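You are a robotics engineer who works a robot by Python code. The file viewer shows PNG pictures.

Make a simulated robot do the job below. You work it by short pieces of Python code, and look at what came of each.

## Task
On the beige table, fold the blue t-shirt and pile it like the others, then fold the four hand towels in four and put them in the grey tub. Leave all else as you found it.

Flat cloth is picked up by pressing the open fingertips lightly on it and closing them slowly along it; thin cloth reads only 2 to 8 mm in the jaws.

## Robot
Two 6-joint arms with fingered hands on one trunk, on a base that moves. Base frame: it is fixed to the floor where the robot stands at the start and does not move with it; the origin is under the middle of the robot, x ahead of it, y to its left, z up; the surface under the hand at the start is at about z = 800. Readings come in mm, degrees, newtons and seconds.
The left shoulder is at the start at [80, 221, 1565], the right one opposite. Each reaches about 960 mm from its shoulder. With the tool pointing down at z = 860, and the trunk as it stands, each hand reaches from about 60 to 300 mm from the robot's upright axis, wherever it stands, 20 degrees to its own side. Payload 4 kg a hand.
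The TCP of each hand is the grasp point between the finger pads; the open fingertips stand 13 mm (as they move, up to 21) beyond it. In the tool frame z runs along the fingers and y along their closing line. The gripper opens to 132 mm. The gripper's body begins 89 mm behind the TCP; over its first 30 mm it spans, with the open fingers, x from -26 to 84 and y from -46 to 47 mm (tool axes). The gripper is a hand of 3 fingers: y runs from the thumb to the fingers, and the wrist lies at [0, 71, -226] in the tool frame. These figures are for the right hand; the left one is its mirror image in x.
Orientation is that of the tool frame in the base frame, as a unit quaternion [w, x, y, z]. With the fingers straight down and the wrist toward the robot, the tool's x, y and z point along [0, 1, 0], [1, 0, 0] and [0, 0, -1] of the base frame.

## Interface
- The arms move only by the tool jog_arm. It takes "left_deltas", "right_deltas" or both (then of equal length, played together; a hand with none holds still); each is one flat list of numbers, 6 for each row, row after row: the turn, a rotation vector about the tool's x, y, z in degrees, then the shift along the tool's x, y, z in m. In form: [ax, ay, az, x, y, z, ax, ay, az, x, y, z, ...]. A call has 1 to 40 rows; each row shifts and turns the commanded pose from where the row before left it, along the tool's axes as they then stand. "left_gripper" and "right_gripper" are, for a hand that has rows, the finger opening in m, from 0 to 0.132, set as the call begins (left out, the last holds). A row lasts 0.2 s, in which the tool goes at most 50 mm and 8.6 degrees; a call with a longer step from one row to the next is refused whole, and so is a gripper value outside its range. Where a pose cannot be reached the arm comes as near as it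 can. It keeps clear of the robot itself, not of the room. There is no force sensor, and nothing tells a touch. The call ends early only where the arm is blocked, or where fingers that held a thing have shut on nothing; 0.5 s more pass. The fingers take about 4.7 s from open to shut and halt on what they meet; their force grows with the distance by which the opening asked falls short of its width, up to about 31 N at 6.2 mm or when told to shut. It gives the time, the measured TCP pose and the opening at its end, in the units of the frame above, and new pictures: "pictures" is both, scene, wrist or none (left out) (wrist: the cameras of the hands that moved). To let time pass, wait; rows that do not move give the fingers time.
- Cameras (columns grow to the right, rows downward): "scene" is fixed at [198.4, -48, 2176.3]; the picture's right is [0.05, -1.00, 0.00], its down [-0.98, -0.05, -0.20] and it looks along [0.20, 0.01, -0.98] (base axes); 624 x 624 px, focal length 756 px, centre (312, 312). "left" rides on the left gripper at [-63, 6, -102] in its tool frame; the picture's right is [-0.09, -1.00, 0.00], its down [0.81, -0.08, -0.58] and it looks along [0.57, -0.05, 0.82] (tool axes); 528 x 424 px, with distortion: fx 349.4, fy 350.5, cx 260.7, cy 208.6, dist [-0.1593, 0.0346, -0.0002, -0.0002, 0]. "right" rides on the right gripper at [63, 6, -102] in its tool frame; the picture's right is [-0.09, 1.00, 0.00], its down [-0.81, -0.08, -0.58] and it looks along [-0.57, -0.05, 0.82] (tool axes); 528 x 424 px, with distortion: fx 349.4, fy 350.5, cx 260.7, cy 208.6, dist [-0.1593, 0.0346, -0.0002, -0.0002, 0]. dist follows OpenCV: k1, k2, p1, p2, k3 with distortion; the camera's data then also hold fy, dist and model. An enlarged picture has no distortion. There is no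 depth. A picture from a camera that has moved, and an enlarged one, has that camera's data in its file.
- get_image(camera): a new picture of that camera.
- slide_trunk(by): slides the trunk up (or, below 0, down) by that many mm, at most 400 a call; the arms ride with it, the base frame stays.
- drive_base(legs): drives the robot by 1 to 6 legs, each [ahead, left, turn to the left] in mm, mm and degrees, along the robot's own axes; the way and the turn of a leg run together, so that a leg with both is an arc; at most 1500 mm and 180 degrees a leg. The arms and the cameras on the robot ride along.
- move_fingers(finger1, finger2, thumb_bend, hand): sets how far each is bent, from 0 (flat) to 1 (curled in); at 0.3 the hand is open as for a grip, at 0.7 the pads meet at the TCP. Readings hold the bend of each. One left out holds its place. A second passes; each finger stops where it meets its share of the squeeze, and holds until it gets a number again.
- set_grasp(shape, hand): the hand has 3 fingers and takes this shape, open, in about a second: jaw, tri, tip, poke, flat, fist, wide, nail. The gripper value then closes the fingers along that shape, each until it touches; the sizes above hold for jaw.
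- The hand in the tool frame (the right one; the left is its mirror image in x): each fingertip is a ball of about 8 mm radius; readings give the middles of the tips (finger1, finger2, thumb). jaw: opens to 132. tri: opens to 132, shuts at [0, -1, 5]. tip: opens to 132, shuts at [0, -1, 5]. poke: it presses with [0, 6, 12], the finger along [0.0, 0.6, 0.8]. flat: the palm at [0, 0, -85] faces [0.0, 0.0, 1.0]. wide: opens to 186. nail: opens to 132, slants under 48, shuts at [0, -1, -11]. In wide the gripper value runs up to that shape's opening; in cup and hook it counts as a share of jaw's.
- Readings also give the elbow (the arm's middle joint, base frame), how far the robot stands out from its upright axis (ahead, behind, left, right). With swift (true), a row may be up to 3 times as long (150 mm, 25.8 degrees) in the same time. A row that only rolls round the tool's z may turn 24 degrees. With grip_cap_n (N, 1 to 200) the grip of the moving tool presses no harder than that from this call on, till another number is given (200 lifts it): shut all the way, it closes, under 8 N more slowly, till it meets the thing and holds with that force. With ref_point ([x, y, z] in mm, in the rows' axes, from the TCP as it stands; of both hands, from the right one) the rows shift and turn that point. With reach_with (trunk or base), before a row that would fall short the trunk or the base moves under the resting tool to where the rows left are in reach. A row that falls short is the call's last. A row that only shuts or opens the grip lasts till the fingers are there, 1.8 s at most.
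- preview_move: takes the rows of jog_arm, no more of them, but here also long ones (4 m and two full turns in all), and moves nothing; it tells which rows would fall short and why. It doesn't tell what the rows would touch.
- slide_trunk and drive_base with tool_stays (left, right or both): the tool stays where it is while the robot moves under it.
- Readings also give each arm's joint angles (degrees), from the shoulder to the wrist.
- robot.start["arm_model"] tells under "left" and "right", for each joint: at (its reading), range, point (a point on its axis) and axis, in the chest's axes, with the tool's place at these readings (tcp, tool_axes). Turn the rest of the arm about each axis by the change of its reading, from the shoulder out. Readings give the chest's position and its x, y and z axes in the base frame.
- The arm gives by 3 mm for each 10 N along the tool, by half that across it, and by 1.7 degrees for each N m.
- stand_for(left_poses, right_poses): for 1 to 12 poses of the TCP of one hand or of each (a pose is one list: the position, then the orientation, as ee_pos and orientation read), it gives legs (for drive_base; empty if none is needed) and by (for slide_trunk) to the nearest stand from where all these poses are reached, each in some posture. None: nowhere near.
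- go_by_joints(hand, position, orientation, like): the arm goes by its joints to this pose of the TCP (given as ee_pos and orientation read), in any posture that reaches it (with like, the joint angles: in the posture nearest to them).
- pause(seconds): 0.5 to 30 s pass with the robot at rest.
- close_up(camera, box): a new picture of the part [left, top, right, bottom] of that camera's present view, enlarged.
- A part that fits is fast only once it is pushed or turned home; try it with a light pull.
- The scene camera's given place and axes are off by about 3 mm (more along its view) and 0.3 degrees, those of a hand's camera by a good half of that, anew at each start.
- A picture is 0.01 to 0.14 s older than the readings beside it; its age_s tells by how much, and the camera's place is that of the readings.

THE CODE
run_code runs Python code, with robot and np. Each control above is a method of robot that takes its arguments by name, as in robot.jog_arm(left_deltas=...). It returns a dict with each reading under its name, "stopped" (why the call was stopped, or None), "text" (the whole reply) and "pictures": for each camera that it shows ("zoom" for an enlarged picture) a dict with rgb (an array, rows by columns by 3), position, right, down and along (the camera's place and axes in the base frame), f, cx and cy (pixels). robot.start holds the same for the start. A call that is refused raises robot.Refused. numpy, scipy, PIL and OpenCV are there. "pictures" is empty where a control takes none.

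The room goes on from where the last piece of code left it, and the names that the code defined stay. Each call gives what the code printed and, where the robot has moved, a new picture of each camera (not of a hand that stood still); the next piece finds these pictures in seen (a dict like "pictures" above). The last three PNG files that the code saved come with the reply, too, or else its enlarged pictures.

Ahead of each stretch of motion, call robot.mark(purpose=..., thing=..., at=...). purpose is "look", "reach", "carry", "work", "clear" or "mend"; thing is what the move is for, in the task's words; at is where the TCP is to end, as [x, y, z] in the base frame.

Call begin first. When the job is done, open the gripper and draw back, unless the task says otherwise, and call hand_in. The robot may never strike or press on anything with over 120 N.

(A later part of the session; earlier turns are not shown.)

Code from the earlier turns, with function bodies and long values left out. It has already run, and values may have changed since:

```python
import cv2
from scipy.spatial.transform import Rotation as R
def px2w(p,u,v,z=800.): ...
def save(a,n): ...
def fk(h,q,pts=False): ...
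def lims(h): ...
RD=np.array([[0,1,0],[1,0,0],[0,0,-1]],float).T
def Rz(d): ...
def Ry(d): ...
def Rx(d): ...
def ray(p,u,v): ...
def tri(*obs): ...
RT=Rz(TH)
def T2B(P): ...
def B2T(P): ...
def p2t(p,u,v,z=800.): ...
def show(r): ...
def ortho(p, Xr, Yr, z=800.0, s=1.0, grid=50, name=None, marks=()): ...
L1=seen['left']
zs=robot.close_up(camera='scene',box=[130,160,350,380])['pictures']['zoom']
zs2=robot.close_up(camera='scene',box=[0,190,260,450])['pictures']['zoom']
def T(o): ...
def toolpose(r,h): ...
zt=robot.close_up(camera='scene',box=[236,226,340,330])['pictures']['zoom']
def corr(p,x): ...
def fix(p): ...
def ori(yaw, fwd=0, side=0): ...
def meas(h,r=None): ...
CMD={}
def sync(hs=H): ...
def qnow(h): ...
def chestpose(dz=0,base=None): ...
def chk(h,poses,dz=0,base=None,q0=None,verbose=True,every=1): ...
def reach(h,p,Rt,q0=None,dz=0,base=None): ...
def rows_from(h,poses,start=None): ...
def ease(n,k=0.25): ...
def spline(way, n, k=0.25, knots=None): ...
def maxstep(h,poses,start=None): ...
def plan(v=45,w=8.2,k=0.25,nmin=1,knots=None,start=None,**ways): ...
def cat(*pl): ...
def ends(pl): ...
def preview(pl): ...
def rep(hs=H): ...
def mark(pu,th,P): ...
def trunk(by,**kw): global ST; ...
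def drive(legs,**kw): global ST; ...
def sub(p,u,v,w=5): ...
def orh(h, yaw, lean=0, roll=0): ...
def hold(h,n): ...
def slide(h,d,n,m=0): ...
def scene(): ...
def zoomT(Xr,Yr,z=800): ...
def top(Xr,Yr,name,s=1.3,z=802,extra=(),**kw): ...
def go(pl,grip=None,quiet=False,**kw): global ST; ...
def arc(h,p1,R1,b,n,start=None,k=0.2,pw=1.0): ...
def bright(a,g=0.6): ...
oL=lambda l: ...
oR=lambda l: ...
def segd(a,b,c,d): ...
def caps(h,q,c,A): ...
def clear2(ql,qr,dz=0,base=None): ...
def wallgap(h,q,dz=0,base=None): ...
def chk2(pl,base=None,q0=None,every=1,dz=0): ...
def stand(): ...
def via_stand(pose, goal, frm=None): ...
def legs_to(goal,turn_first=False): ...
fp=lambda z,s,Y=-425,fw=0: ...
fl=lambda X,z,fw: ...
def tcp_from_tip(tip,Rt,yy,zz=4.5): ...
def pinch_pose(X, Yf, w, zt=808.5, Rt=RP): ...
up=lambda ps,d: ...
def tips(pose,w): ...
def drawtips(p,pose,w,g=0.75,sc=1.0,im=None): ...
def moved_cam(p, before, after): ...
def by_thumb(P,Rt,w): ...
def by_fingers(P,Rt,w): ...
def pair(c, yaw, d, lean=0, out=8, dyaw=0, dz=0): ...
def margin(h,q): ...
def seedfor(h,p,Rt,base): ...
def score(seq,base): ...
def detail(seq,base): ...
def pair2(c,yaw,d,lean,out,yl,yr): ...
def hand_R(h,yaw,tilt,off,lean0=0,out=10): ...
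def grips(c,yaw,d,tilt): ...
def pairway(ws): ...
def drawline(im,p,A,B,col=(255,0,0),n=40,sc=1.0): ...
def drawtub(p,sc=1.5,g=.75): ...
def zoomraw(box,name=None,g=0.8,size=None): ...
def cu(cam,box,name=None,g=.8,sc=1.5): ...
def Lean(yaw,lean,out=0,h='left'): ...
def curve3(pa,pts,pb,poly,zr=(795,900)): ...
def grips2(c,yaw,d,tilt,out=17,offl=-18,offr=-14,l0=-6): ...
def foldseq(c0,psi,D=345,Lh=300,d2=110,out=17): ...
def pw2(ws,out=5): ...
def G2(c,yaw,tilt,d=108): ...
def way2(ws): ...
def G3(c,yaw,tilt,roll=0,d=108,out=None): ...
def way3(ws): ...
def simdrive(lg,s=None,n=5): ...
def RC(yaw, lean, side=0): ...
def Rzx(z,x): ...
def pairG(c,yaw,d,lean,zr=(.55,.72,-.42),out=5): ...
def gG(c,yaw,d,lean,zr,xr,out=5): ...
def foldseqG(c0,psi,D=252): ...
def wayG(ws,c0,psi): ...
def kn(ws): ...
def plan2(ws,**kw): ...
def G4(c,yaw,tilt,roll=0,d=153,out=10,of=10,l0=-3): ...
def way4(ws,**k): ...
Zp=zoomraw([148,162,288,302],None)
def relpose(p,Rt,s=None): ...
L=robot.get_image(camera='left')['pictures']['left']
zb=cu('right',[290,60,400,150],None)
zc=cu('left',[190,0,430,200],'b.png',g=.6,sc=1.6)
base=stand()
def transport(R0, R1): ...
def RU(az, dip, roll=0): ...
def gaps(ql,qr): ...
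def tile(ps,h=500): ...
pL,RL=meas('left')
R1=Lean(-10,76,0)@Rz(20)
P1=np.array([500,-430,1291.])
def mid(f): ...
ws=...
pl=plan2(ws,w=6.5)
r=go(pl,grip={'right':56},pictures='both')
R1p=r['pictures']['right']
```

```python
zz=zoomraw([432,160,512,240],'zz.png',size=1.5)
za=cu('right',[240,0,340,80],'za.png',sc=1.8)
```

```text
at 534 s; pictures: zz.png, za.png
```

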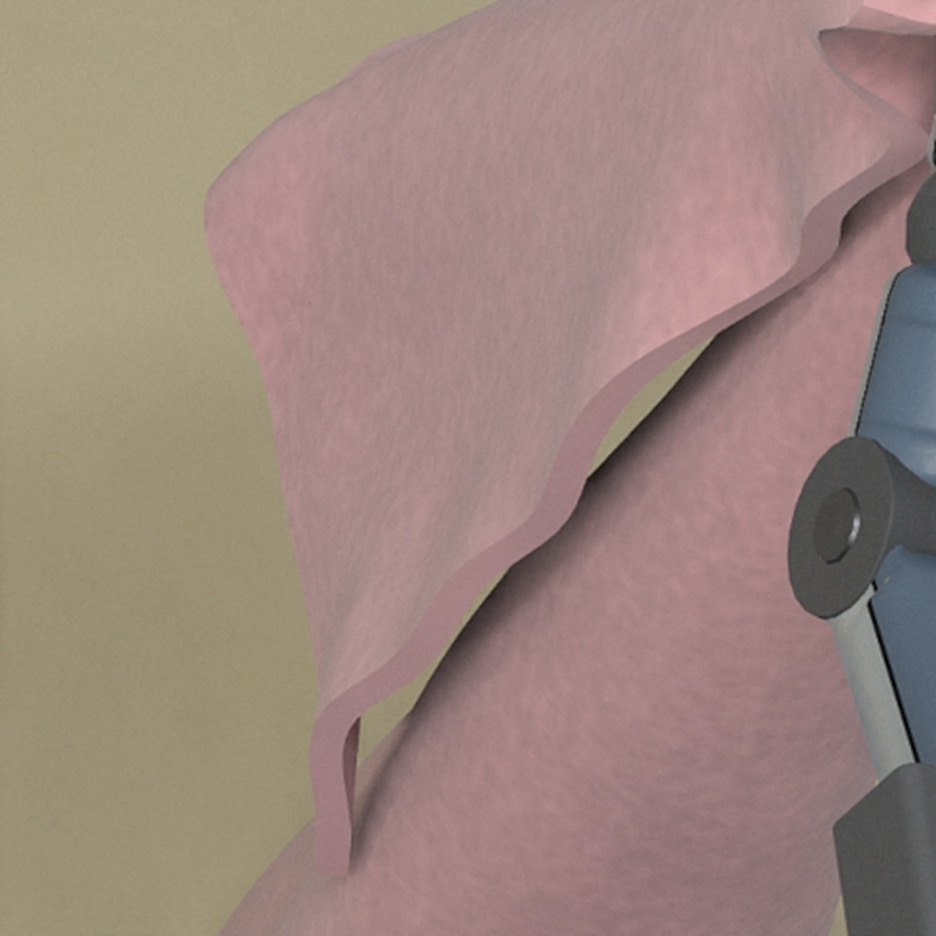

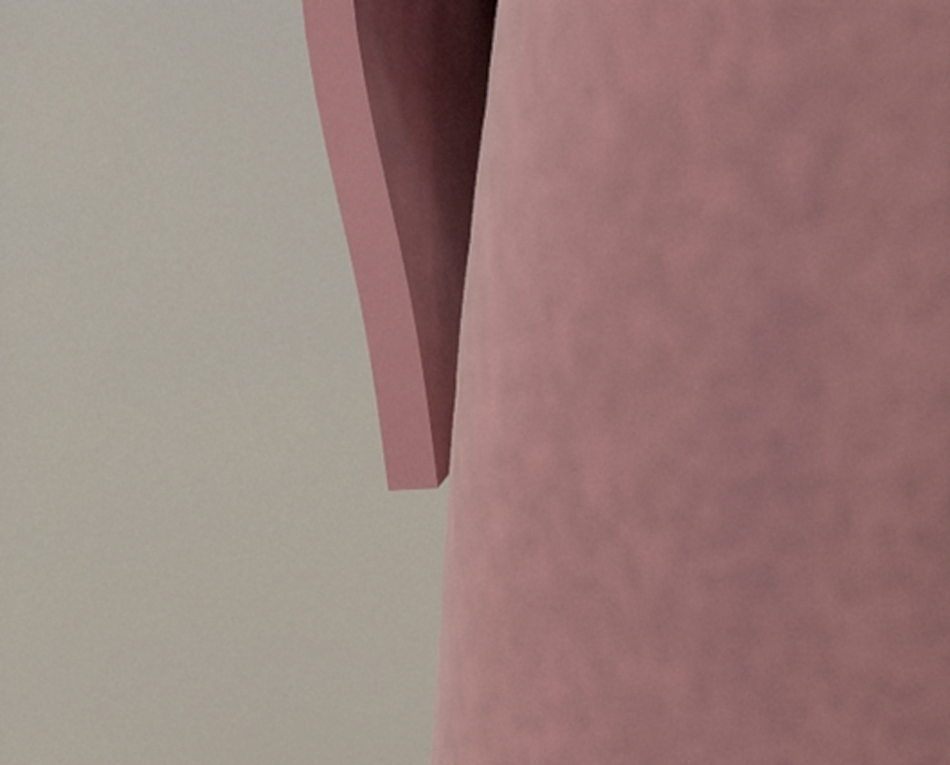

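```python
P3,e=T(tri((zz,332/1.5,878/1.5),(za,413/1.8,489/1.8))); print(P3,e,np.linalg.norm(P3-meas('left')[0]))
poly=np.array([(332,878),(330,800),(334,730),(360,700),(420,660),(470,580),(545,525),(580,450),(630,375),(720,322),(810,265),(830,210),(910,155)])/1.5
E=curve3(za,np.array([(413,489),(402,380),(385,280),(362,180),(342,90),(328,5)])/1.8,zz,poly,zr=(1000,1200))
# lobe: silhouettes
cam=B2T(R1p['position']); print('cam',cam.round())
for px in ((440,740),(450,480),(470,240),(495,5)):
    o,d=ray(za,px[0]/1.8,px[1]/1.8); d=RT.T@d; d=d*np.sign(d[0]); print('left sil',[(cam+d*(X-cam[0])/d[0]).round().astype(int).tolist() for X in (440,465,490)])
for px in ((697,20),(695,120),(693,210)):
    o,d=ray(R1p,px[0]/1.8,px[1]/1.8); d=RT.T@d; d=d*np.sign(d[0]); print('right sil',[(cam+d*(X-cam[0])/d[0]).round().astype(int).tolist() for X in (440,465,490)])
for px in ((205,210),(260,360),(310,620),(400,730),(500,575),(590,478),(700,350)):
    print(px,[B2T(px2w(zz,px[0]/1.5,px[1]/1.5,z)).round().astype(int).tolist() for z in (950,1000,1040,1080)])
```

```text
[ 489.9 -396.  1045.6] [0.1, 0.1] 248.03317974436183
[ 491.1 -396.1 1045. ] res 0.7
[ 494.6 -395.4 1052.5] res 0.4
[ 496.2 -394.2 1060. ] res 0.8
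[ 496.1 -392.7 1068. ] res 0.8
[ 496.8 -391.4 1074.5] res 0.5
[ 497.  -390.7 1080.5] res 0.8
cam [ 256. -399. 1185.]
left sil [[440, -398, 1056], [465, -398, 1039], [490, -398, 1021]]
left sil [[440, -399, 1076], [465, -399, 1061], [490, -399, 1046]]
left sil [[440, -401, 1091], [465, -401, 1078], [490, -401, 1066]]
left sil [[440, -402, 1104], [465, -403, 1094], [490, -403, 1083]]
right sil [[440, -452, 1097], [465, -459, 1085], [490, -466, 1073]]
right sil [[440, -457, 1062], [465, -465, 1045], [490, -473, 1029]]
right sil [[440, -464, 1023], [465, -473, 1001], [490, -481, 979]]
(205, 210) [[619, -426, 950], [602, -413, 1000], [587, -402, 1040], [573, -391, 1080]]
(260, 360) [[595, -429, 950], [578, -415, 1000], [565, -404, 1040], [551, -394, 1080]]
(310, 620) [[555, -427, 950], [540, -414, 1000], [527, -403, 1040], [515, -392, 1080]]
(400, 730) [[536, -436, 950], [521, -422, 1000], [510, -411, 1040], [498, -400, 1080]]
(500, 575) [[556, -456, 950], [541, -441, 1000], [529, -429, 1040], [517, -418, 1080]]
(590, 478) [[568, -472, 950], [553, -457, 1000], [540, -445, 1040], [527, -432, 1080]]
(700, 350) [[585, -493, 950], [568, -477, 1000], [555, -464, 1040], [542, -451, 1080]]
at 534 s; pictures: none, as the robot has not moved
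```

```python
sync(); res=[]
for X,Y in ((500,-430),(520,-460),(490,-470),(520,-500)):
    P=np.array([X,Y,1291.])
    for yaw in (-20,-12,-4):
      for lean,roll in ((70,65),(78,65),(86,65)):
        R1=Lean(yaw,lean,0)@Rz(roll); tw,dg=transport(RL,R1); al=15+tw
        ql,e=reach('left',P,R1,qnow('left'),base=base); ml=margin('left',ql)-e
        if ml<2: continue
        C=P+Rz(tw)@[52,-22,-255]; G=C-18*(Rz(al)@[1,0,0])+[0,0,28]
        for az,dip in ((-12,8),(-22,8),(-12,18)):
            Rr=RU(az,dip); m=99; gap=(999,); qs=[]
            for pp in (G-75*Rr[:,2],G):
                qr,e=reach('right',pp,Rr,qnow('right'),base=base); m=min(m,margin('right',qr)-e); gap=min(gap,gaps(ql,qr)[0]); qs.append(qr.round().astype(int).tolist())
            res.append((round(ml),round(m),gap,X,Y,yaw,lean,roll,'al',round(al),az,dip,ql.round().astype(int).tolist(),qs))
for r in sorted(res,key=lambda r:-r[2][0])[:24]: print(r)
```

```text
(21, 51, (71, 1, 3), 520, -500, -20, 78, 65, 'al', 135, -12, 8, [-34, 6, 116, -63, -94, -22], [[-41, -6, 85, 111, -13, -18], [-36, 5, 71, 113, -19, -21]])
(25, 29, (70, 7, 7), 490, -470, -20, 86, 65, 'al', 134, -12, 8, [-36, -2, 120, -68, -90, -13], [[-48, -9, 88, 135, -7, -40], [-41, 1, 75, 121, -14, -28]])
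(14, 51, (70, 1, 3), 520, -500, -20, 70, 65, 'al', 136, -12, 8, [-33, 10, 117, -59, -101, -31], [[-41, -7, 85, 111, -13, -18], [-36, 5, 71, 113, -18, -21]])
(27, 51, (70, 7, 7), 520, -500, -20, 86, 65, 'al', 134, -12, 8, [-35, 4, 114, -67, -88, -13], [[-41, -6, 85, 111, -13, -18], [-36, 5, 71, 113, -19, -21]])
(28, 32, (69, 1, 3), 520, -460, -20, 86, 65, 'al', 134, -12, 8, [-31, -1, 119, -66, -86, -14], [[-48, -4, 83, 132, -7, -37], [-42, 6, 69, 125, -14, -32]])
(19, 29, (69, 1, 3), 490, -470, -20, 78, 65, 'al', 135, -12, 8, [-35, 1, 123, -64, -96, -22], [[-48, -9, 88, 135, -7, -40], [-42, 1, 76, 121, -13, -28]])
(22, 24, (68, 1, 3), 500, -430, -20, 86, 65, 'al', 134, -12, 8, [-31, -7, 125, -66, -86, -15], [[-54, -5, 84, 8, 5, 88], [-47, 5, 71, 140, -10, -46]])
(23, 32, (65, 1, 3), 520, -460, -20, 78, 65, 'al', 135, -12, 8, [-30, 2, 121, -61, -92, -24], [[-48, -4, 83, 132, -7, -37], [-42, 6, 69, 125, -14, -32]])
(12, 29, (65, 1, 3), 490, -470, -20, 70, 65, 'al', 136, -12, 8, [-34, 4, 124, -60, -103, -31], [[-48, -9, 88, 135, -7, -41], [-42, 1, 76, 121, -13, -28]])
(20, 24, (62, 1, 3), 500, -430, -20, 78, 65, 'al', 135, -12, 8, [-30, -4, 127, -61, -93, -25], [[-54, -5, 84, 9, 5, 87], [-47, 5, 71, 140, -10, -46]])
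(15, 32, (62, 1, 3), 520, -460, -20, 70, 65, 'al', 136, -12, 8, [-29, 5, 122, -58, -100, -33], [[-48, -5, 83, 132, -7, -38], [-42, 6, 69, 125, -14, -32]])
(7, 51, (59, 1, 3), 520, -500, -12, 70, 65, 'al', 144, -12, 8, [-35, 13, 112, -64, -108, -25], [[-42, -7, 86, 112, -12, -19], [-36, 4, 73, 113, -18, -21]])
(15, 23, (58, 1, 3), 500, -430, -20, 70, 65, 'al', 136, -12, 8, [-29, 0, 128, -58, -100, -34], [[-54, -5, 84, 9, 5, 86], [-47, 5, 71, 141, -10, -46]])
(13, 51, (55, 1, 3), 520, -500, -12, 78, 65, 'al', 143, -12, 8, [-36, 10, 111, -67, -102, -17], [[-42, -7, 86, 112, -12, -19], [-36, 4, 72, 113, -18, -21]])
(19, 51, (54, 1, 3), 520, -500, -12, 86, 65, 'al', 142, -12, 8, [-37, 8, 109, -72, -96, -9], [[-42, -7, 86, 112, -12, -18], [-36, 4, 72, 113, -18, -21]])
(5, 25, (53, 1, 3), 490, -470, -12, 70, 65, 'al', 144, -12, 8, [-36, 8, 119, -65, -110, -27], [[-49, -10, 89, 139, -7, -44], [-42, 0, 77, 121, -13, -28]])
(11, 25, (51, 1, 3), 490, -470, -12, 78, 65, 'al', 143, -12, 8, [-38, 5, 118, -69, -104, -18], [[-49, -10, 89, 139, -7, -44], [-42, 0, 77, 121, -13, -28]])
(17, 26, (51, 1, 3), 490, -470, -12, 86, 65, 'al', 142, -12, 8, [-39, 2, 116, -73, -98, -9], [[-49, -10, 89, 138, -7, -44], [-42, 0, 76, 121, -13, -28]])
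(9, 29, (50, 1, 3), 520, -460, -12, 70, 65, 'al', 144, -12, 8, [-32, 9, 118, -63, -106, -28], [[-48, -5, 84, 135, -7, -40], [-42, 5, 71, 125, -14, -31]])
(15, 30, (48, 1, 3), 520, -460, -12, 78, 65, 'al', 143, -12, 8, [-33, 5, 117, -66, -100, -20], [[-48, -5, 84, 134, -7, -40], [-42, 5, 70, 125, -14, -31]])
(21, 30, (48, 1, 3), 520, -460, -12, 86, 65, 'al', 142, -12, 8, [-34, 3, 115, -71, -94, -10], [[-48, -5, 84, 134, -7, -40], [-42, 5, 70, 125, -14, -31]])
(20, 23, (46, 1, 3), 500, -430, -12, 86, 65, 'al', 142, -12, 8, [-34, -3, 121, -71, -95, -11], [[-54, -6, 85, 14, 5, 81], [-47, 4, 72, 141, -10, -47]])
(8, 22, (44, 1, 3), 500, -430, -12, 70, 65, 'al', 144, -12, 8, [-32, 4, 124, -63, -107, -29], [[-55, -6, 85, 16, 5, 80], [-47, 4, 72, 142, -10, -47]])
(14, 22, (44, 1, 3), 500, -430, -12, 78, 65, 'al', 143, -12, 8, [-33, 0, 123, -67, -101, -20], [[-54, -6, 85, 15, 5, 80], [-47, 4, 72, 142, -10, -47]])
at 534 s; pictures: none, as the robot has not moved
```

```python
ws={'left':[(np.array([515,-495,1291.]),Lean(-10,80,0)@Rz(62))],'right':[(np.array([400,-418,1084.]),RU(-11,15))]}
pl=plan2(ws,w=6); chk2(pl,every=3); r=preview(pl)
if 'every row is in reach' in r['text']:
    mark('reach','pink hand towel',[400,-418,1084])
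    r=go(cat(pl,{h:[pl[h][-1]]*2 for h in pl}),grip={'right':44},pictures='both')
    R2p=r['pictures']['right']
    save(cv2.resize(bright(R2p['rgb'],.8),None,fx=1.8,fy=1.8,interpolation=cv2.INTER_CUBIC),'r.png')
    zz=zoomraw([440,140,624,324],'zz.png',size=1.5)
```

```text
0 [502, -434, 1291] e0 [-28, 3, 128, -38, -107, 11] wall253 | [334, -390, 1090] e0 [-45, -22, 109, 60, -27, 39] wall421 gap 56
3 [507, -459, 1291] e0 [-32, 6, 121, -51, -107, 1] wall248 | [360, -401, 1087] e0 [-46, -19, 105, 58, -20, 41] wall395 gap 43
6 [512, -483, 1291] e0 [-36, 9, 114, -63, -104, -8] wall243 | [387, -413, 1085] e0 [-47, -15, 101, 54, -13, 45] wall368 gap 28
8 [515, -495, 1291] e0 [-37, 10, 110, -68, -103, -12] wall240 | [400, -418, 1084] e0 [-47, -13, 98, 51, -10, 47] wall355 gap 17
9 rows: every row is in reach
left fingertips at the last pose, as now bent (base frame): [[620.0, -370.0, 1282.0], [623.0, -358.0, 1303.0], [618.0, -355.0, 1288.0]]
right fingertips at the last pose, as now bent (base frame): [[497.0, -347.0, 1094.0], [490.0, -348.0, 1071.0], [489.0, -275.0, 1083.0]]
t=536.8 left at [ 514.5 -494.6 1291. ] d [-0.5  0.4  0. ] ang 0.2 w 0.0 q [ -37   10  111  -68 -103  -12] tipz [1273.3, 1295.6, 1279.8] cz 1584.6
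t=536.8 right at [ 400.2 -418.2 1083.8] d [ 0.2 -0.2 -0.2] ang 0.2 w 44.5 q [-47 -14  99  50 -10  49] tipz [1086.3, 1062.5, 1074.6] cz 1584.6
at 538 s; pictures: scene, right, left, r.png, zz.png
```

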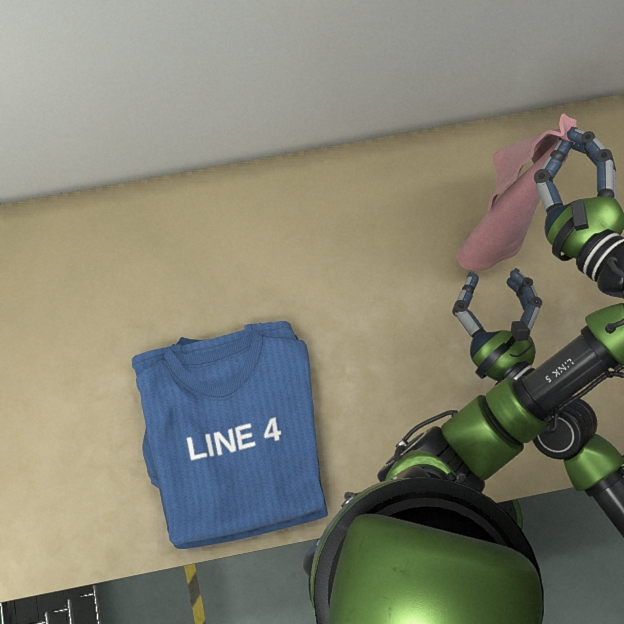

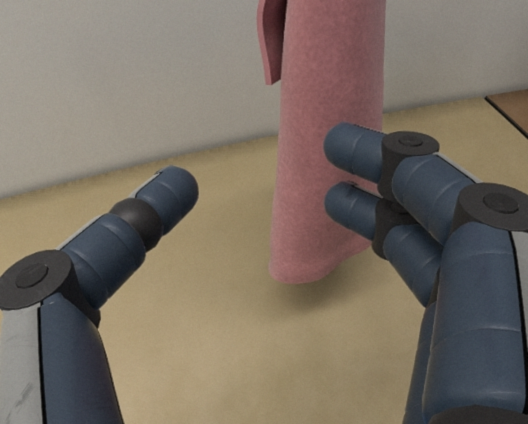

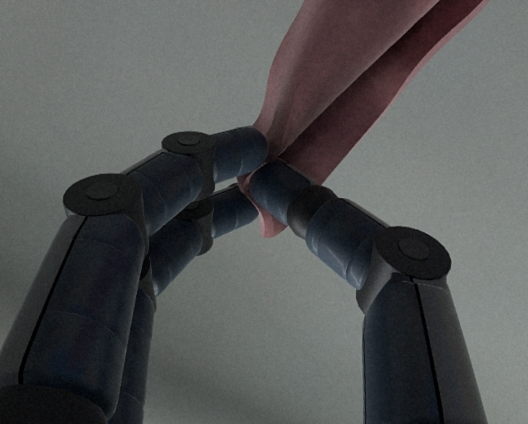

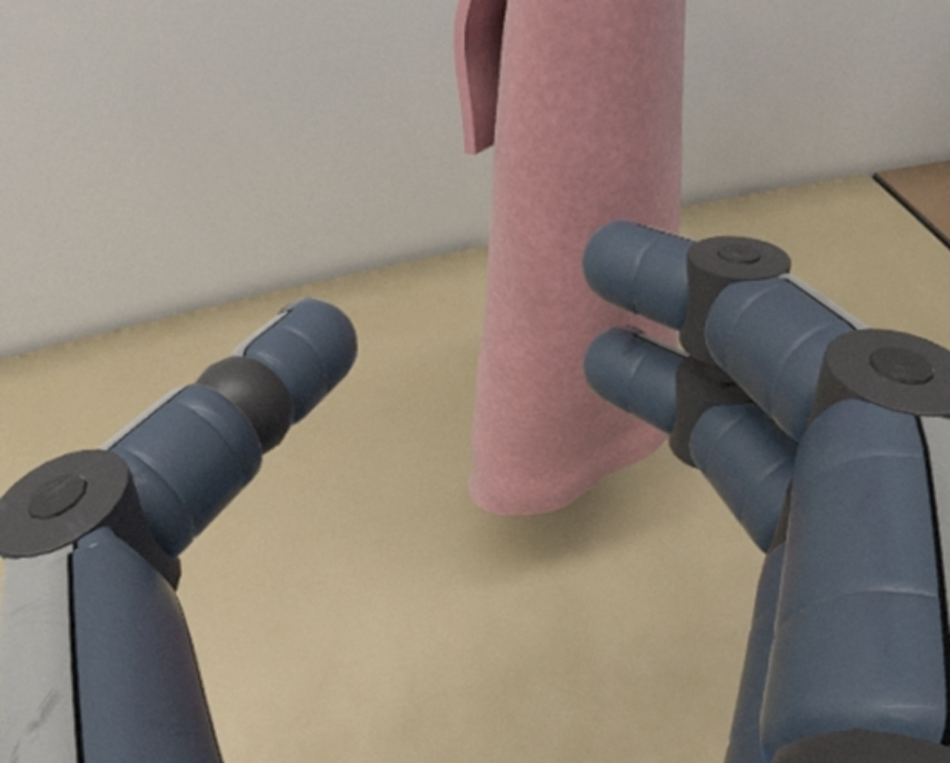

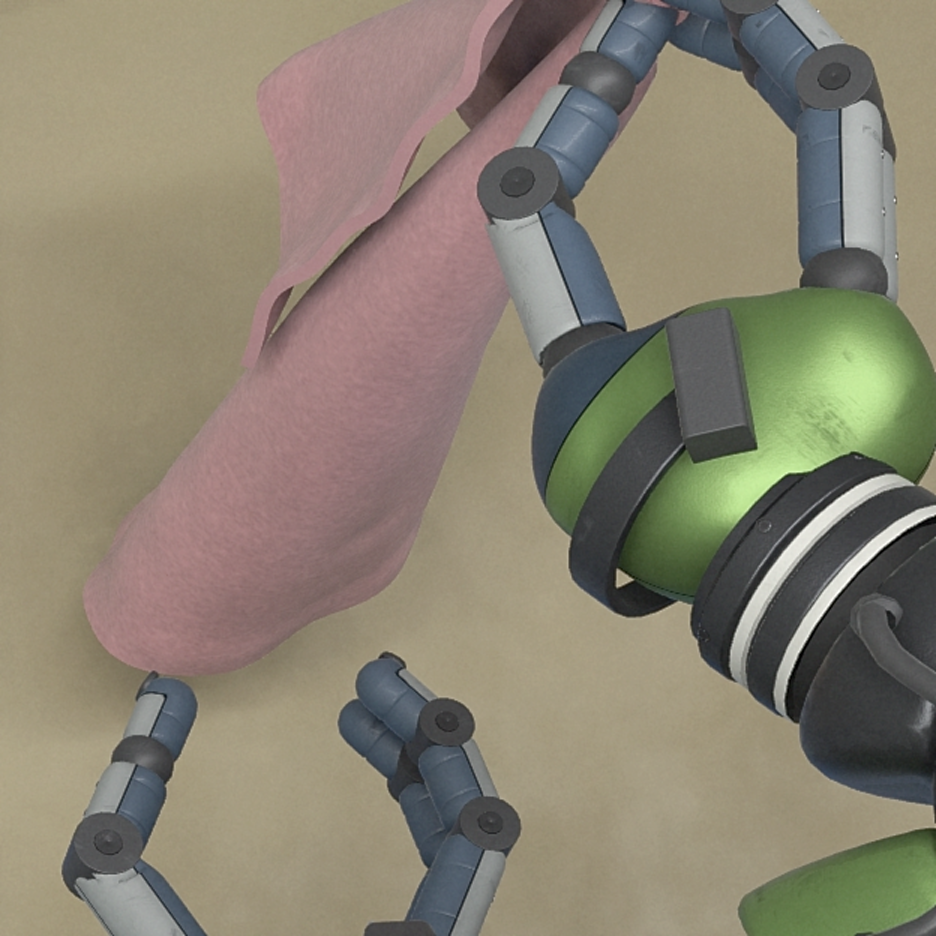

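```python
zz=zoomraw([470,140,550,220],'zz.png',size=1.5)
za=cu('right',[220,0,340,110],'za.png',sc=1.8)
```

```text
at 540 s; pictures: zz.png, za.png
```

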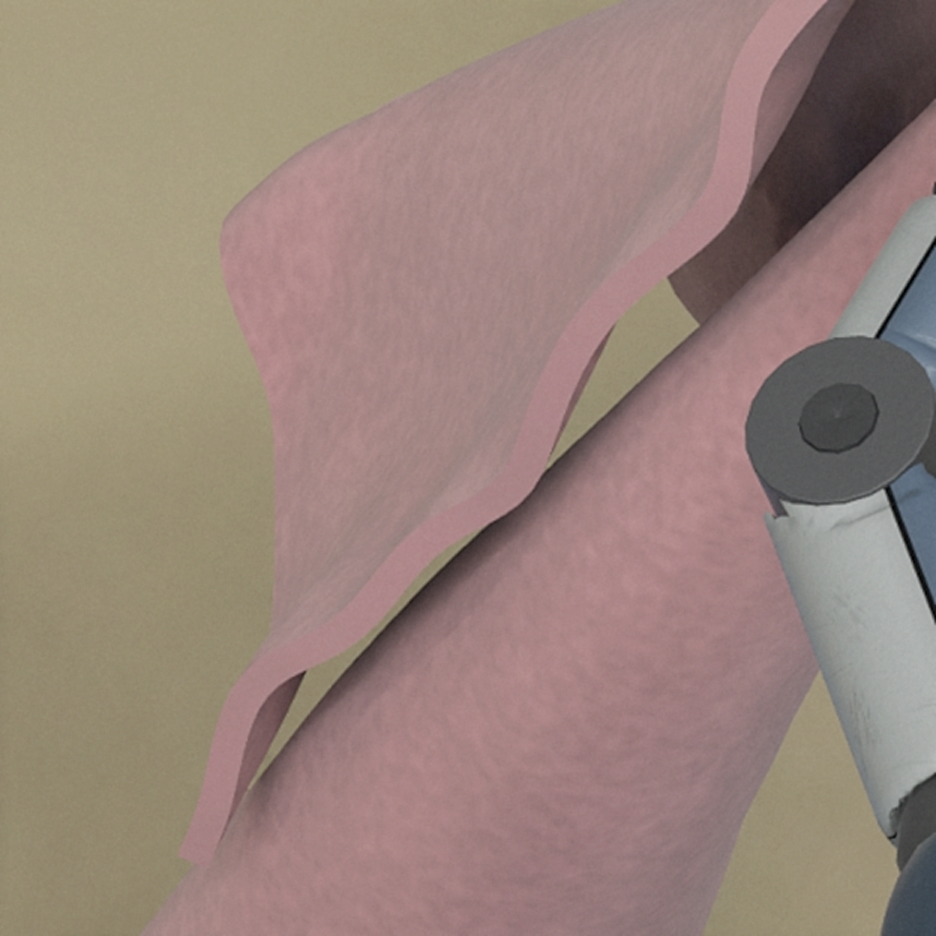

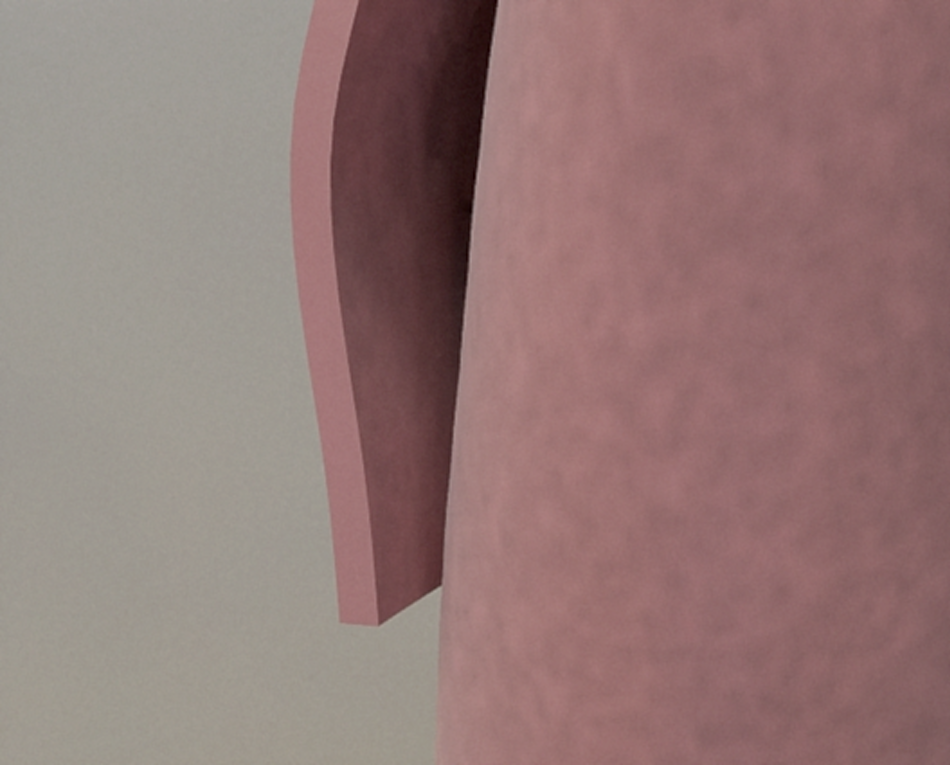

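```python
P3,e=T(tri((zz,195/1.5,861/1.5),(za,359/1.8,624/1.8))); print(P3,e,np.linalg.norm(P3-meas('left')[0]))
poly=np.array([(195,861),(215,790),(240,705),(280,665),(340,640),(400,575),(440,535),(515,490),(545,420),(590,325),(650,265),(720,215),(738,150),(745,80),(800,5)])/1.5
E=curve3(za,np.array([(359,624),(350,480),(330,350),(312,220),(314,110),(335,5)])/1.8,zz,poly,zr=(1000,1200))
cam=B2T(R2p['position']); print('cam',cam.round())
for px in ((437,740),(445,560),(460,370),(475,180),(497,5)):
    o,d=ray(za,px[0]/1.8,px[1]/1.8); d=RT.T@d; d=d*np.sign(d[0]); print('left sil',[(cam+d*(X-cam[0])/d[0]).round().astype(int).tolist() for X in (460,485,510,535)])
for px in ((686,20),(683,120),(680,210)):
    o,d=ray(R2p,px[0]/1.8,px[1]/1.8); d=RT.T@d; d=d*np.sign(d[0]); print('right sil',[(cam+d*(X-cam[0])/d[0]).round().astype(int).tolist() for X in (460,485,510)])
print('bottom edge'); B=curve3(za,np.array([(380,625),(410,605),(440,586)])/1.8,zz,np.array([(195,861),(240,705),(270,630),(275,430),(222,230)])/1.5,zr=(950,1100))
for px in ((140,936),(250,795),(340,680),(540,480),(700,325),(930,105)):
    print('lobe',px,[B2T(px2w(zz,px[0]/1.5,px[1]/1.5,z)).round().astype(int).tolist() for z in (1000,1040,1080,1120,1160)])
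```

```text
[ 514.6 -442.3 1051.9] [0.2, 0.2] 244.75737608793145
[ 514.3 -442.1 1052. ] res 2.5
[ 519.2 -443.3 1064.5] res 0.8
[ 522.1 -443.1 1076. ] res 0.2
[ 524.1 -442.9 1087. ] res 0.5
[ 524.2 -444.  1096. ] res 0.7
[ 523.7 -446.6 1104. ] res 0.7
cam [ 318. -409. 1171.]
left sil [[460, -438, 1074], [485, -443, 1057], [510, -448, 1040], [535, -453, 1023]]
left sil [[460, -439, 1089], [485, -445, 1074], [510, -450, 1059], [535, -456, 1045]]
left sil [[460, -441, 1102], [485, -447, 1090], [510, -453, 1078], [535, -458, 1065]]
left sil [[460, -443, 1114], [485, -449, 1104], [510, -455, 1093], [535, -461, 1083]]
left sil [[460, -445, 1123], [485, -451, 1115], [510, -457, 1106], [535, -463, 1098]]
right sil [[460, -488, 1113], [485, -502, 1103], [510, -516, 1092]]
right sil [[460, -491, 1086], [485, -505, 1070], [510, -520, 1055]]
right sil [[460, -495, 1055], [485, -510, 1035], [510, -525, 1014]]
bottom edge
[ 518.3 -444.9 1049. ] res 1.2
[ 525.9 -449.7 1046. ] res 1.0
[ 534.2 -454.8 1042.5] res 1.0
lobe (140, 936) [[521, -448, 1000], [509, -436, 1040], [498, -424, 1080], [486, -412, 1120], [475, -400, 1160]]
lobe (250, 795) [[538, -468, 1000], [526, -456, 1040], [514, -443, 1080], [502, -430, 1120], [490, -418, 1160]]
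lobe (340, 680) [[552, -485, 1000], [540, -472, 1040], [527, -458, 1080], [514, -445, 1120], [502, -432, 1160]]
lobe (540, 480) [[576, -520, 1000], [562, -505, 1040], [549, -491, 1080], [536, -476, 1120], [522, -462, 1160]]
lobe (700, 325) [[594, -548, 1000], [580, -532, 1040], [566, -517, 1080], [552, -501, 1120], [538, -486, 1160]]
lobe (930, 105) [[620, -588, 1000], [605, -571, 1040], [591, -555, 1080], [576, -538, 1120], [561, -521, 1160]]
at 540 s; pictures: none, as the robot has not moved
```

```python
sync(); ql=qnow('left'); c,A=chestpose(); print('left pts',[(c+A@p).round().astype(int).tolist() for p in fk('left',ql,True)[2]])
def bytip(tip,Rt,w): return np.array(tip,float)-Rt@[0,8+w/2,5],Rt
for az,dip in ((-20,10),(-20,2),(-28,10),(-28,2),(-35,0)):
    Rt=RU(az,dip); way=[bytip(t,Rt,36) for t in ((455,-430,1082),(490,-436,1082),(505,-454,1082),(531,-474,1082))]
    print(az,dip); q=qnow('right')
    for p,_ in way:
        q,e=reach('right',p,Rt,q); print('  ',p.round(),round(e),q.round().astype(int),gaps(ql,q))
```

```text
left pts [[90, -152, 1689], [91, -152, 1585], [139, -240, 1222], [192, -340, 1245], [286, -516, 1365], [341, -486, 1335]]
-20 10
   [ 459. -404. 1083.] 0 [-51  -2  84  85   6  13] [(9, 1, 3), (26, 2, 3)]
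   [ 494. -410. 1083.] 0 [-48   2  79  68   3  29] [(24, 1, 3), (35, 1, 2)]
   [ 509. -428. 1083.] 0 [-45   4  77 -17   1 114] [(38, 1, 3), (46, 1, 2)]
   [ 535. -448. 1083.] 0 [-41   7  74 -65   5 161] [(58, 1, 2), (62, 1, 3)]
-20 2
   [ 459. -404. 1082.] 0 [-52  -1  77  29  14  63] [(37, 1, 3), (54, 2, 3)]
   [ 494. -410. 1082.] 0 [-48   4  71  16  14  76] [(49, 1, 3), (56, 1, 2)]
   [ 509. -428. 1082.] 0 [-45   5  70   1  13  90] [(61, 1, 3), (63, 1, 2)]
   [ 535. -448. 1082.] 0 [-41   8  66 -14  15 105] [(72, 1, 2), (82, 1, 3)]
-28 10
   [ 463. -405. 1083.] 0 [-55   1  80  88  18  11] [(2, 1, 3), (18, 1, 2)]
   [ 498. -411. 1083.] 0 [-52   6  75  84  14  15] [(18, 1, 3), (21, 1, 2)]
   [ 513. -429. 1083.] 0 [-49   7  74  81  11  17] [(29, 1, 2), (30, 1, 3)]
   [ 539. -449. 1083.] 0 [-45  10  70  70   8  28] [(40, 1, 2), (53, 1, 3)]
-28 2
   [ 463. -405. 1082.] 0 [-55   3  73  57  22  37] [(31, 1, 3), (43, 1, 2)]
   [ 498. -411. 1082.] 0 [-52   7  67  49  21  45] [(41, 1, 2), (44, 1, 3)]
   [ 513. -429. 1082.] 0 [-49   8  66  41  19  52] [(47, 1, 2), (54, 1, 3)]
   [ 539. -449. 1082.] 0 [-45  11  62  29  17  63] [(53, 1, 2), (68, 1, 1)]
-35 0
   [ 466. -406. 1082.] 0 [-58   7  66  62  32  33] [(38, 1, 2), (40, 1, 3)]
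   [ 501. -412. 1082.] 0 [-55  12  60  56  31  38] [(32, 1, 2), (49, 2, 2)]
   [ 516. -430. 1082.] 0 [-52  13  59  52  28  42] [(36, 1, 2), (53, 1, 1)]
   [ 542. -450. 1082.] 0 [-48  16  55  44  27  49] [(39, 1, 2), (44, 1, 1)]
at 540 s; pictures: none, as the robot has not moved
```

```python
way=[(np.array([445,-405,1080.]),RU(-23,6)),(np.array([490,-411,1077.]),RU(-28,2)),(np.array([510,-431,1076.]),RU(-28,2))]
pl=plan(right=way,v=18,w=5); chk2(pl,every=2); r=preview(pl)
if 'every row is in reach' in r['text']:
    mark('reach','pink hand towel',[510,-431,1076])
    r=go(pl,grip={'right':36},pictures='both')
    R3p=robot.get_image(camera='right')['pictures']['right']
    save(cv2.resize(bright(R3p['rgb'],.8),None,fx=1.8,fy=1.8,interpolation=cv2.INTER_CUBIC),'r.png')
    zz=zoomraw([450,140,570,260],'zz.png',size=1.5)
```

```text
0 [402, -416, 1084] e0 [-48, -13, 97, 47, -8, 51] wall353 gap 16
2 [413, -409, 1083] e0 [-51, -10, 93, -39, -2, 136] wall342 gap 11
4 [431, -406, 1081] e0 [-53, -6, 86, 70, 9, 27] wall324 gap 13
6 [454, -405, 1079] e0 [-54, -1, 78, 58, 16, 37] wall301 gap 23
8 [486, -410, 1077] e0 [-53, 5, 69, 50, 21, 44] wall269 gap 42
10 [506, -425, 1076] e0 [-50, 8, 65, 42, 20, 52] wall249 gap 49
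11 [510, -431, 1076] e0 [-49, 8, 65, 39, 19, 54] wall245 gap 51
12 rows: right hand would fall short: row 3, 4, 5, 6, 7, 8, 9 (row 3: the arm can't take that pose from this posture; short by 5.0 mm and 2.0 degrees; another posture of the arm reaches the last pose; with reach_with the robot looks for a place from which the rows are in reach)
right fingertips at the last pose, as now bent (base frame): [[594.0, -329.0, 1088.0], [594.0, -329.0, 1064.0], [608.0, -269.0, 1076.0]]
at 540 s; pictures: scene
```

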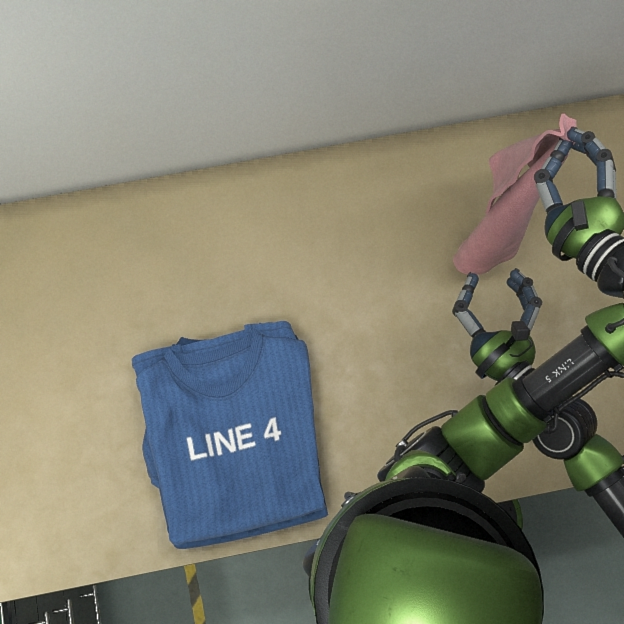

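```python
sync(); c,A=chestpose(); q0=qnow('right')
def FK(h,q):
    p,Rt=fk(h,q); return c+A@p,A@Rt
pf,Rf=FK('right',q0); pm,Rm=meas('right'); dp=pm-pf; dR=Rm@Rf.T; print(dp.round(1),np.degrees(R.from_matrix(dR).magnitude()))
W1=(np.array([450,-405,1080.]),RU(-25,4))
q1,e=reach('right',W1[0]-dp,dR.T@W1[1],[-54,-1,78,58,16,37]); print(q1.round(1),e)
seg=[]
for f in (0.08,0.25,0.45,0.65,0.83,1):
    p,Rt=FK('right',q0+(q1-q0)*f); seg.append((p+dp,dR@Rt))
rest=plan(right=[(np.array([490,-411,1077.]),RU(-28,2)),(np.array([510,-431,1076.]),RU(-28,2))],v=15,w=5,k=0.15,start={'right':seg[-1]})
pl={'right':seg+rest['right']}; chk2(pl,every=1); r=preview(pl)
```

```text
[ 3.4 -1.  -2. ] 0.2890692176692793
[-55.3  -1.2  78.3  58.3  18.3  36.4] 2.320313230874865e-13
0 [406, -417, 1083] e0 [-47, -12, 97, 52, -8, 46] wall349 gap 18
1 [417, -414, 1083] e0 [-49, -10, 93, 56, -3, 42] wall338 gap 17
2 [428, -411, 1082] e0 [-50, -8, 89, 48, 2, 49] wall327 gap 17
3 [438, -409, 1081] e0 [-52, -5, 85, 54, 8, 42] wall317 gap 19
4 [445, -407, 1080] e0 [-53, -3, 81, 56, 13, 40] wall310 gap 22
5 [450, -405, 1080] e0 [-55, -1, 78, 58, 18, 37] wall305 gap 25
6 [464, -406, 1079] e0 [-54, 2, 74, 54, 19, 40] wall291 gap 31
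7 [478, -408, 1078] e0 [-53, 4, 71, 51, 20, 43] wall277 gap 38
8 [491, -411, 1077] e0 [-53, 6, 67, 48, 21, 46] wall264 gap 45
9 [502, -419, 1076] e0 [-51, 8, 66, 44, 20, 50] wall253 gap 47
10 [510, -431, 1076] e0 [-49, 8, 65, 39, 19, 54] wall245 gap 51
11 rows: every row is in reach
right fingertips at the last pose, as now bent (base frame): [[595.0, -329.0, 1088.0], [594.0, -329.0, 1064.0], [608.0, -270.0, 1077.0]]
at 540 s; pictures: scene
```

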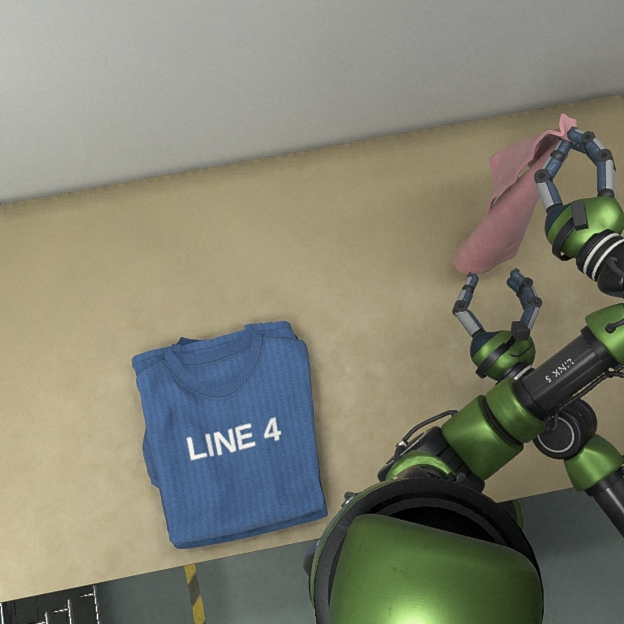

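```python
mark('reach','pink hand towel',[510,-431,1076])
r=go(pl,grip={'right':36},pictures='both')
R3p=robot.get_image(camera='right')['pictures']['right']
save(cv2.resize(bright(R3p['rgb'],.8),None,fx=1.8,fy=1.8,interpolation=cv2.INTER_CUBIC),'r.png')
zz=zoomraw([450,140,570,260],'zz.png',size=1.5)
```

```text
t=543.4 right at [ 510.3 -430.3 1076. ] d [0.3 0.7 0. ] ang 0.3 w 35.5 q [-49   7  66  40  19  53] tipz [1080.3, 1055.6, 1067.7] cz 1584.6
at 544 s; pictures: scene, right, r.png, zz.png
```

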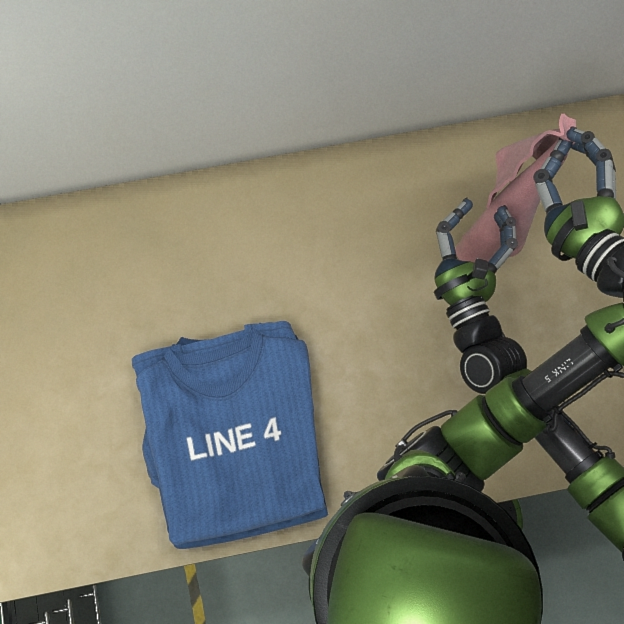

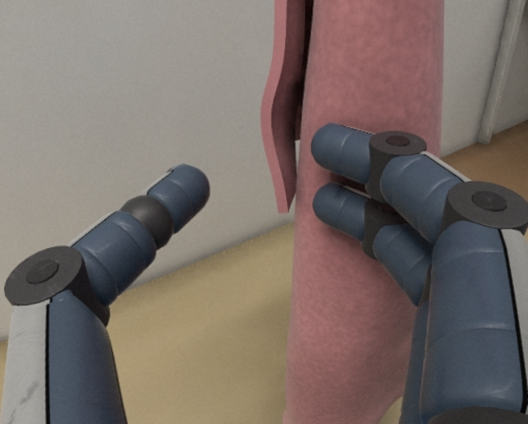

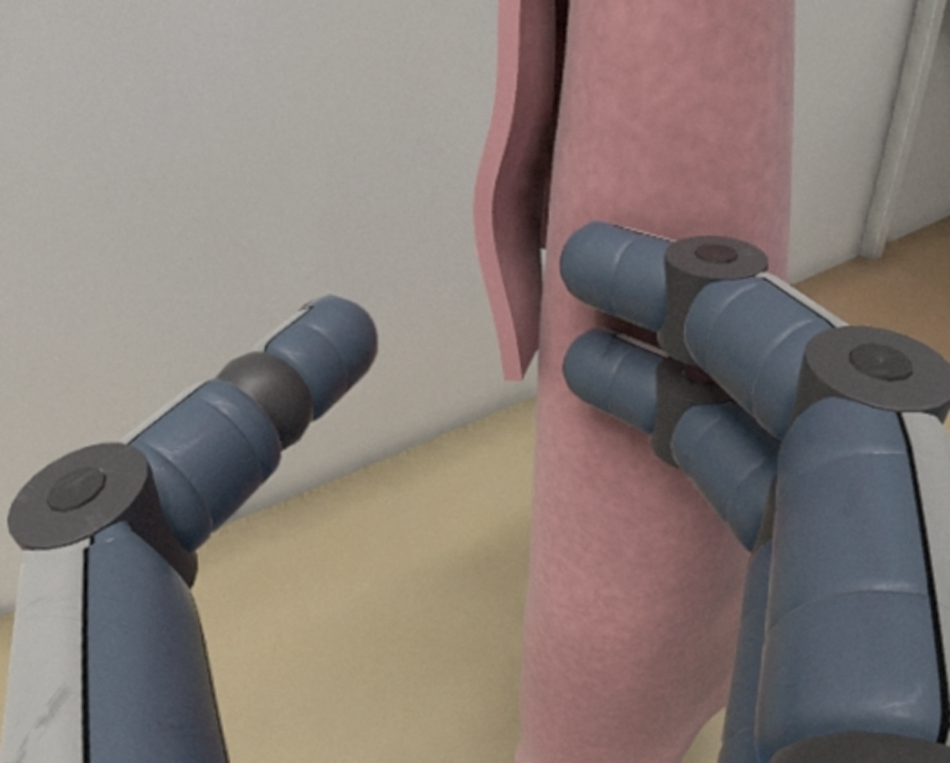

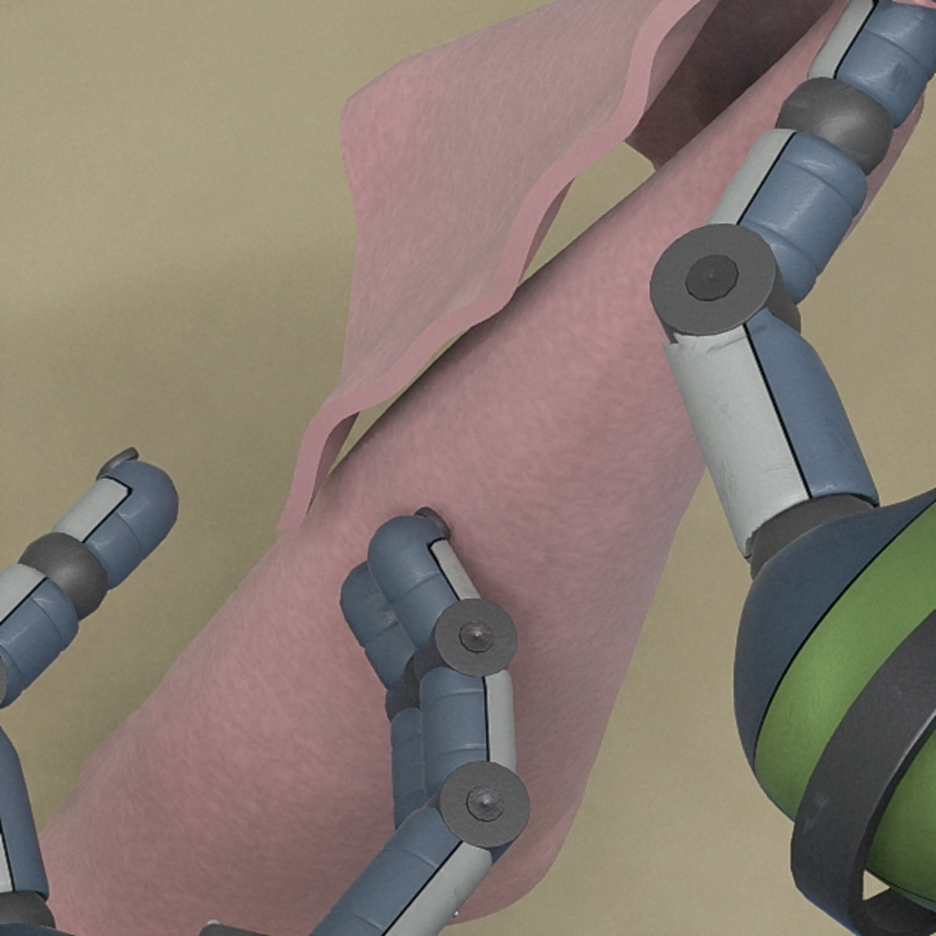

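```python
p,Rt=meas('right')
P3,e=T(tri((zz,288/1.5,531/1.5),(R3p,513/1.8,380/1.8))); print(P3,e,'tool',(Rt.T@(P3-p)).round(1))
poly=np.array([(288,531),(305,470),(322,420),(345,398),(390,385),(430,345),(490,305),(512,250),(545,190),(590,150),(630,110),(640,55),(675,5)])/1.5
E=curve3(R3p,np.array([(511,360),(500,300),(487,250),(484,200),(497,140),(509,80),(510,10)])/1.8,zz,poly,zr=(1000,1200))
print(((E-p)@Rt).round(1))
B=curve3(R3p,np.array([(526,372),(534,355),(540,345)])/1.8,zz,np.array([(288,531),(322,420),(342,375),(357,230),(342,110)])/1.5,zr=(950,1100)); print(((B-p)@Rt).round(1))
for px in ((240,585),(330,480),(390,415),(515,290)):
    print('lobe',px,[(Rt.T@(B2T(px2w(zz,px[0]/1.5,px[1]/1.5,z))-p)).round().astype(int).tolist() for z in (1000,1040,1080,1120)])
for px in ((357,230),(342,110)):
    print('bottom',px,[(Rt.T@(B2T(px2w(zz,px[0]/1.5,px[1]/1.5,z))-p)).round().astype(int).tolist() for z in (980,1010,1040)])
```

```text
[ 523.6 -446.3 1050.4] [0.7, 0.7] tool [-24.9   7.8  20.2]
[ 542.7 -457.4 1040.5] res 0.2
[ 542.4 -455.1 1060.5] res 0.5
[ 537.6 -450.1 1078. ] res 0.7
[ 535.6 -449.4 1091. ] res 0.7
[ 532.1 -451.6 1104.5] res 0.1
[ 531.5 -454.9 1116. ] res 0.4
[ 530.5 -455.5 1129. ] res 0.2
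[[-34.    8.7  42.5]
 [-14.    6.9  40.5]
 [  3.2   4.8  33.2]
 [ 16.1   5.1  30.7]
 [ 29.5   8.8  28.2]
 [ 41.   12.   28.8]
 [ 54.   13.   27.6]]
[ 571.6 -479.  1009. ] res 0.1
[ 561.3 -476.2 1023.5] res 12.0
[ 558.8 -477.1 1028.5] res 20.5
[[-64.2  14.3  79.3]
 [-50.1  16.7  68.4]
 [-45.2  18.6  66.4]]
lobe (240, 585) [[-75, 7, 28], [-36, 2, 11], [4, -3, -7], [43, -8, -24]]
lobe (330, 480) [[-74, 19, 56], [-35, 14, 38], [5, 8, 19], [44, 3, 1]]
lobe (390, 415) [[-73, 28, 74], [-34, 22, 55], [5, 17, 36], [45, 11, 17]]
lobe (515, 290) [[-72, 47, 109], [-33, 40, 89], [6, 34, 68], [46, 27, 48]]
bottom (357, 230) [[-92, 14, 122], [-62, 10, 107], [-33, 6, 92]]
bottom (342, 110) [[-91, 4, 148], [-61, 0, 132], [-32, -3, 116]]
at 544 s; pictures: none, as the robot has not moved
```

```python
sync(['right']); p,Rt=CMD['right']; G=p+Rt@[1,6,44]
pl=plan(right=[(G,Rt)],v=11); r=preview(pl)
if 'every row is in reach' in r['text']:
    mark('reach','pink hand towel',G)
    r=go(pl,grip={'right':30},pictures='both')
    R3p=robot.get_image(camera='right')['pictures']['right']
    save(cv2.resize(bright(R3p['rgb'],.8),None,fx=1.8,fy=1.8,interpolation=cv2.INTER_CUBIC),'r.png')
    zz=zoomraw([465,130,565,230],'zz.png',size=1.5)
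```

```text
5 rows: every row is in reach
right fingertips at the last pose, as now bent (base frame): [[637.0, -342.0, 1088.0], [636.0, -342.0, 1064.0], [648.0, -290.0, 1076.0]]
t=548.9 right at [ 546.7 -456.1 1075.6] d [0.2 0.1 0.2] ang 0.0 w 29.2 q [-44  12  61  24  18  69] tipz [1078.7, 1056.1, 1067.3] cz 1584.6
at 550 s; pictures: scene, right, r.png, zz.png
```

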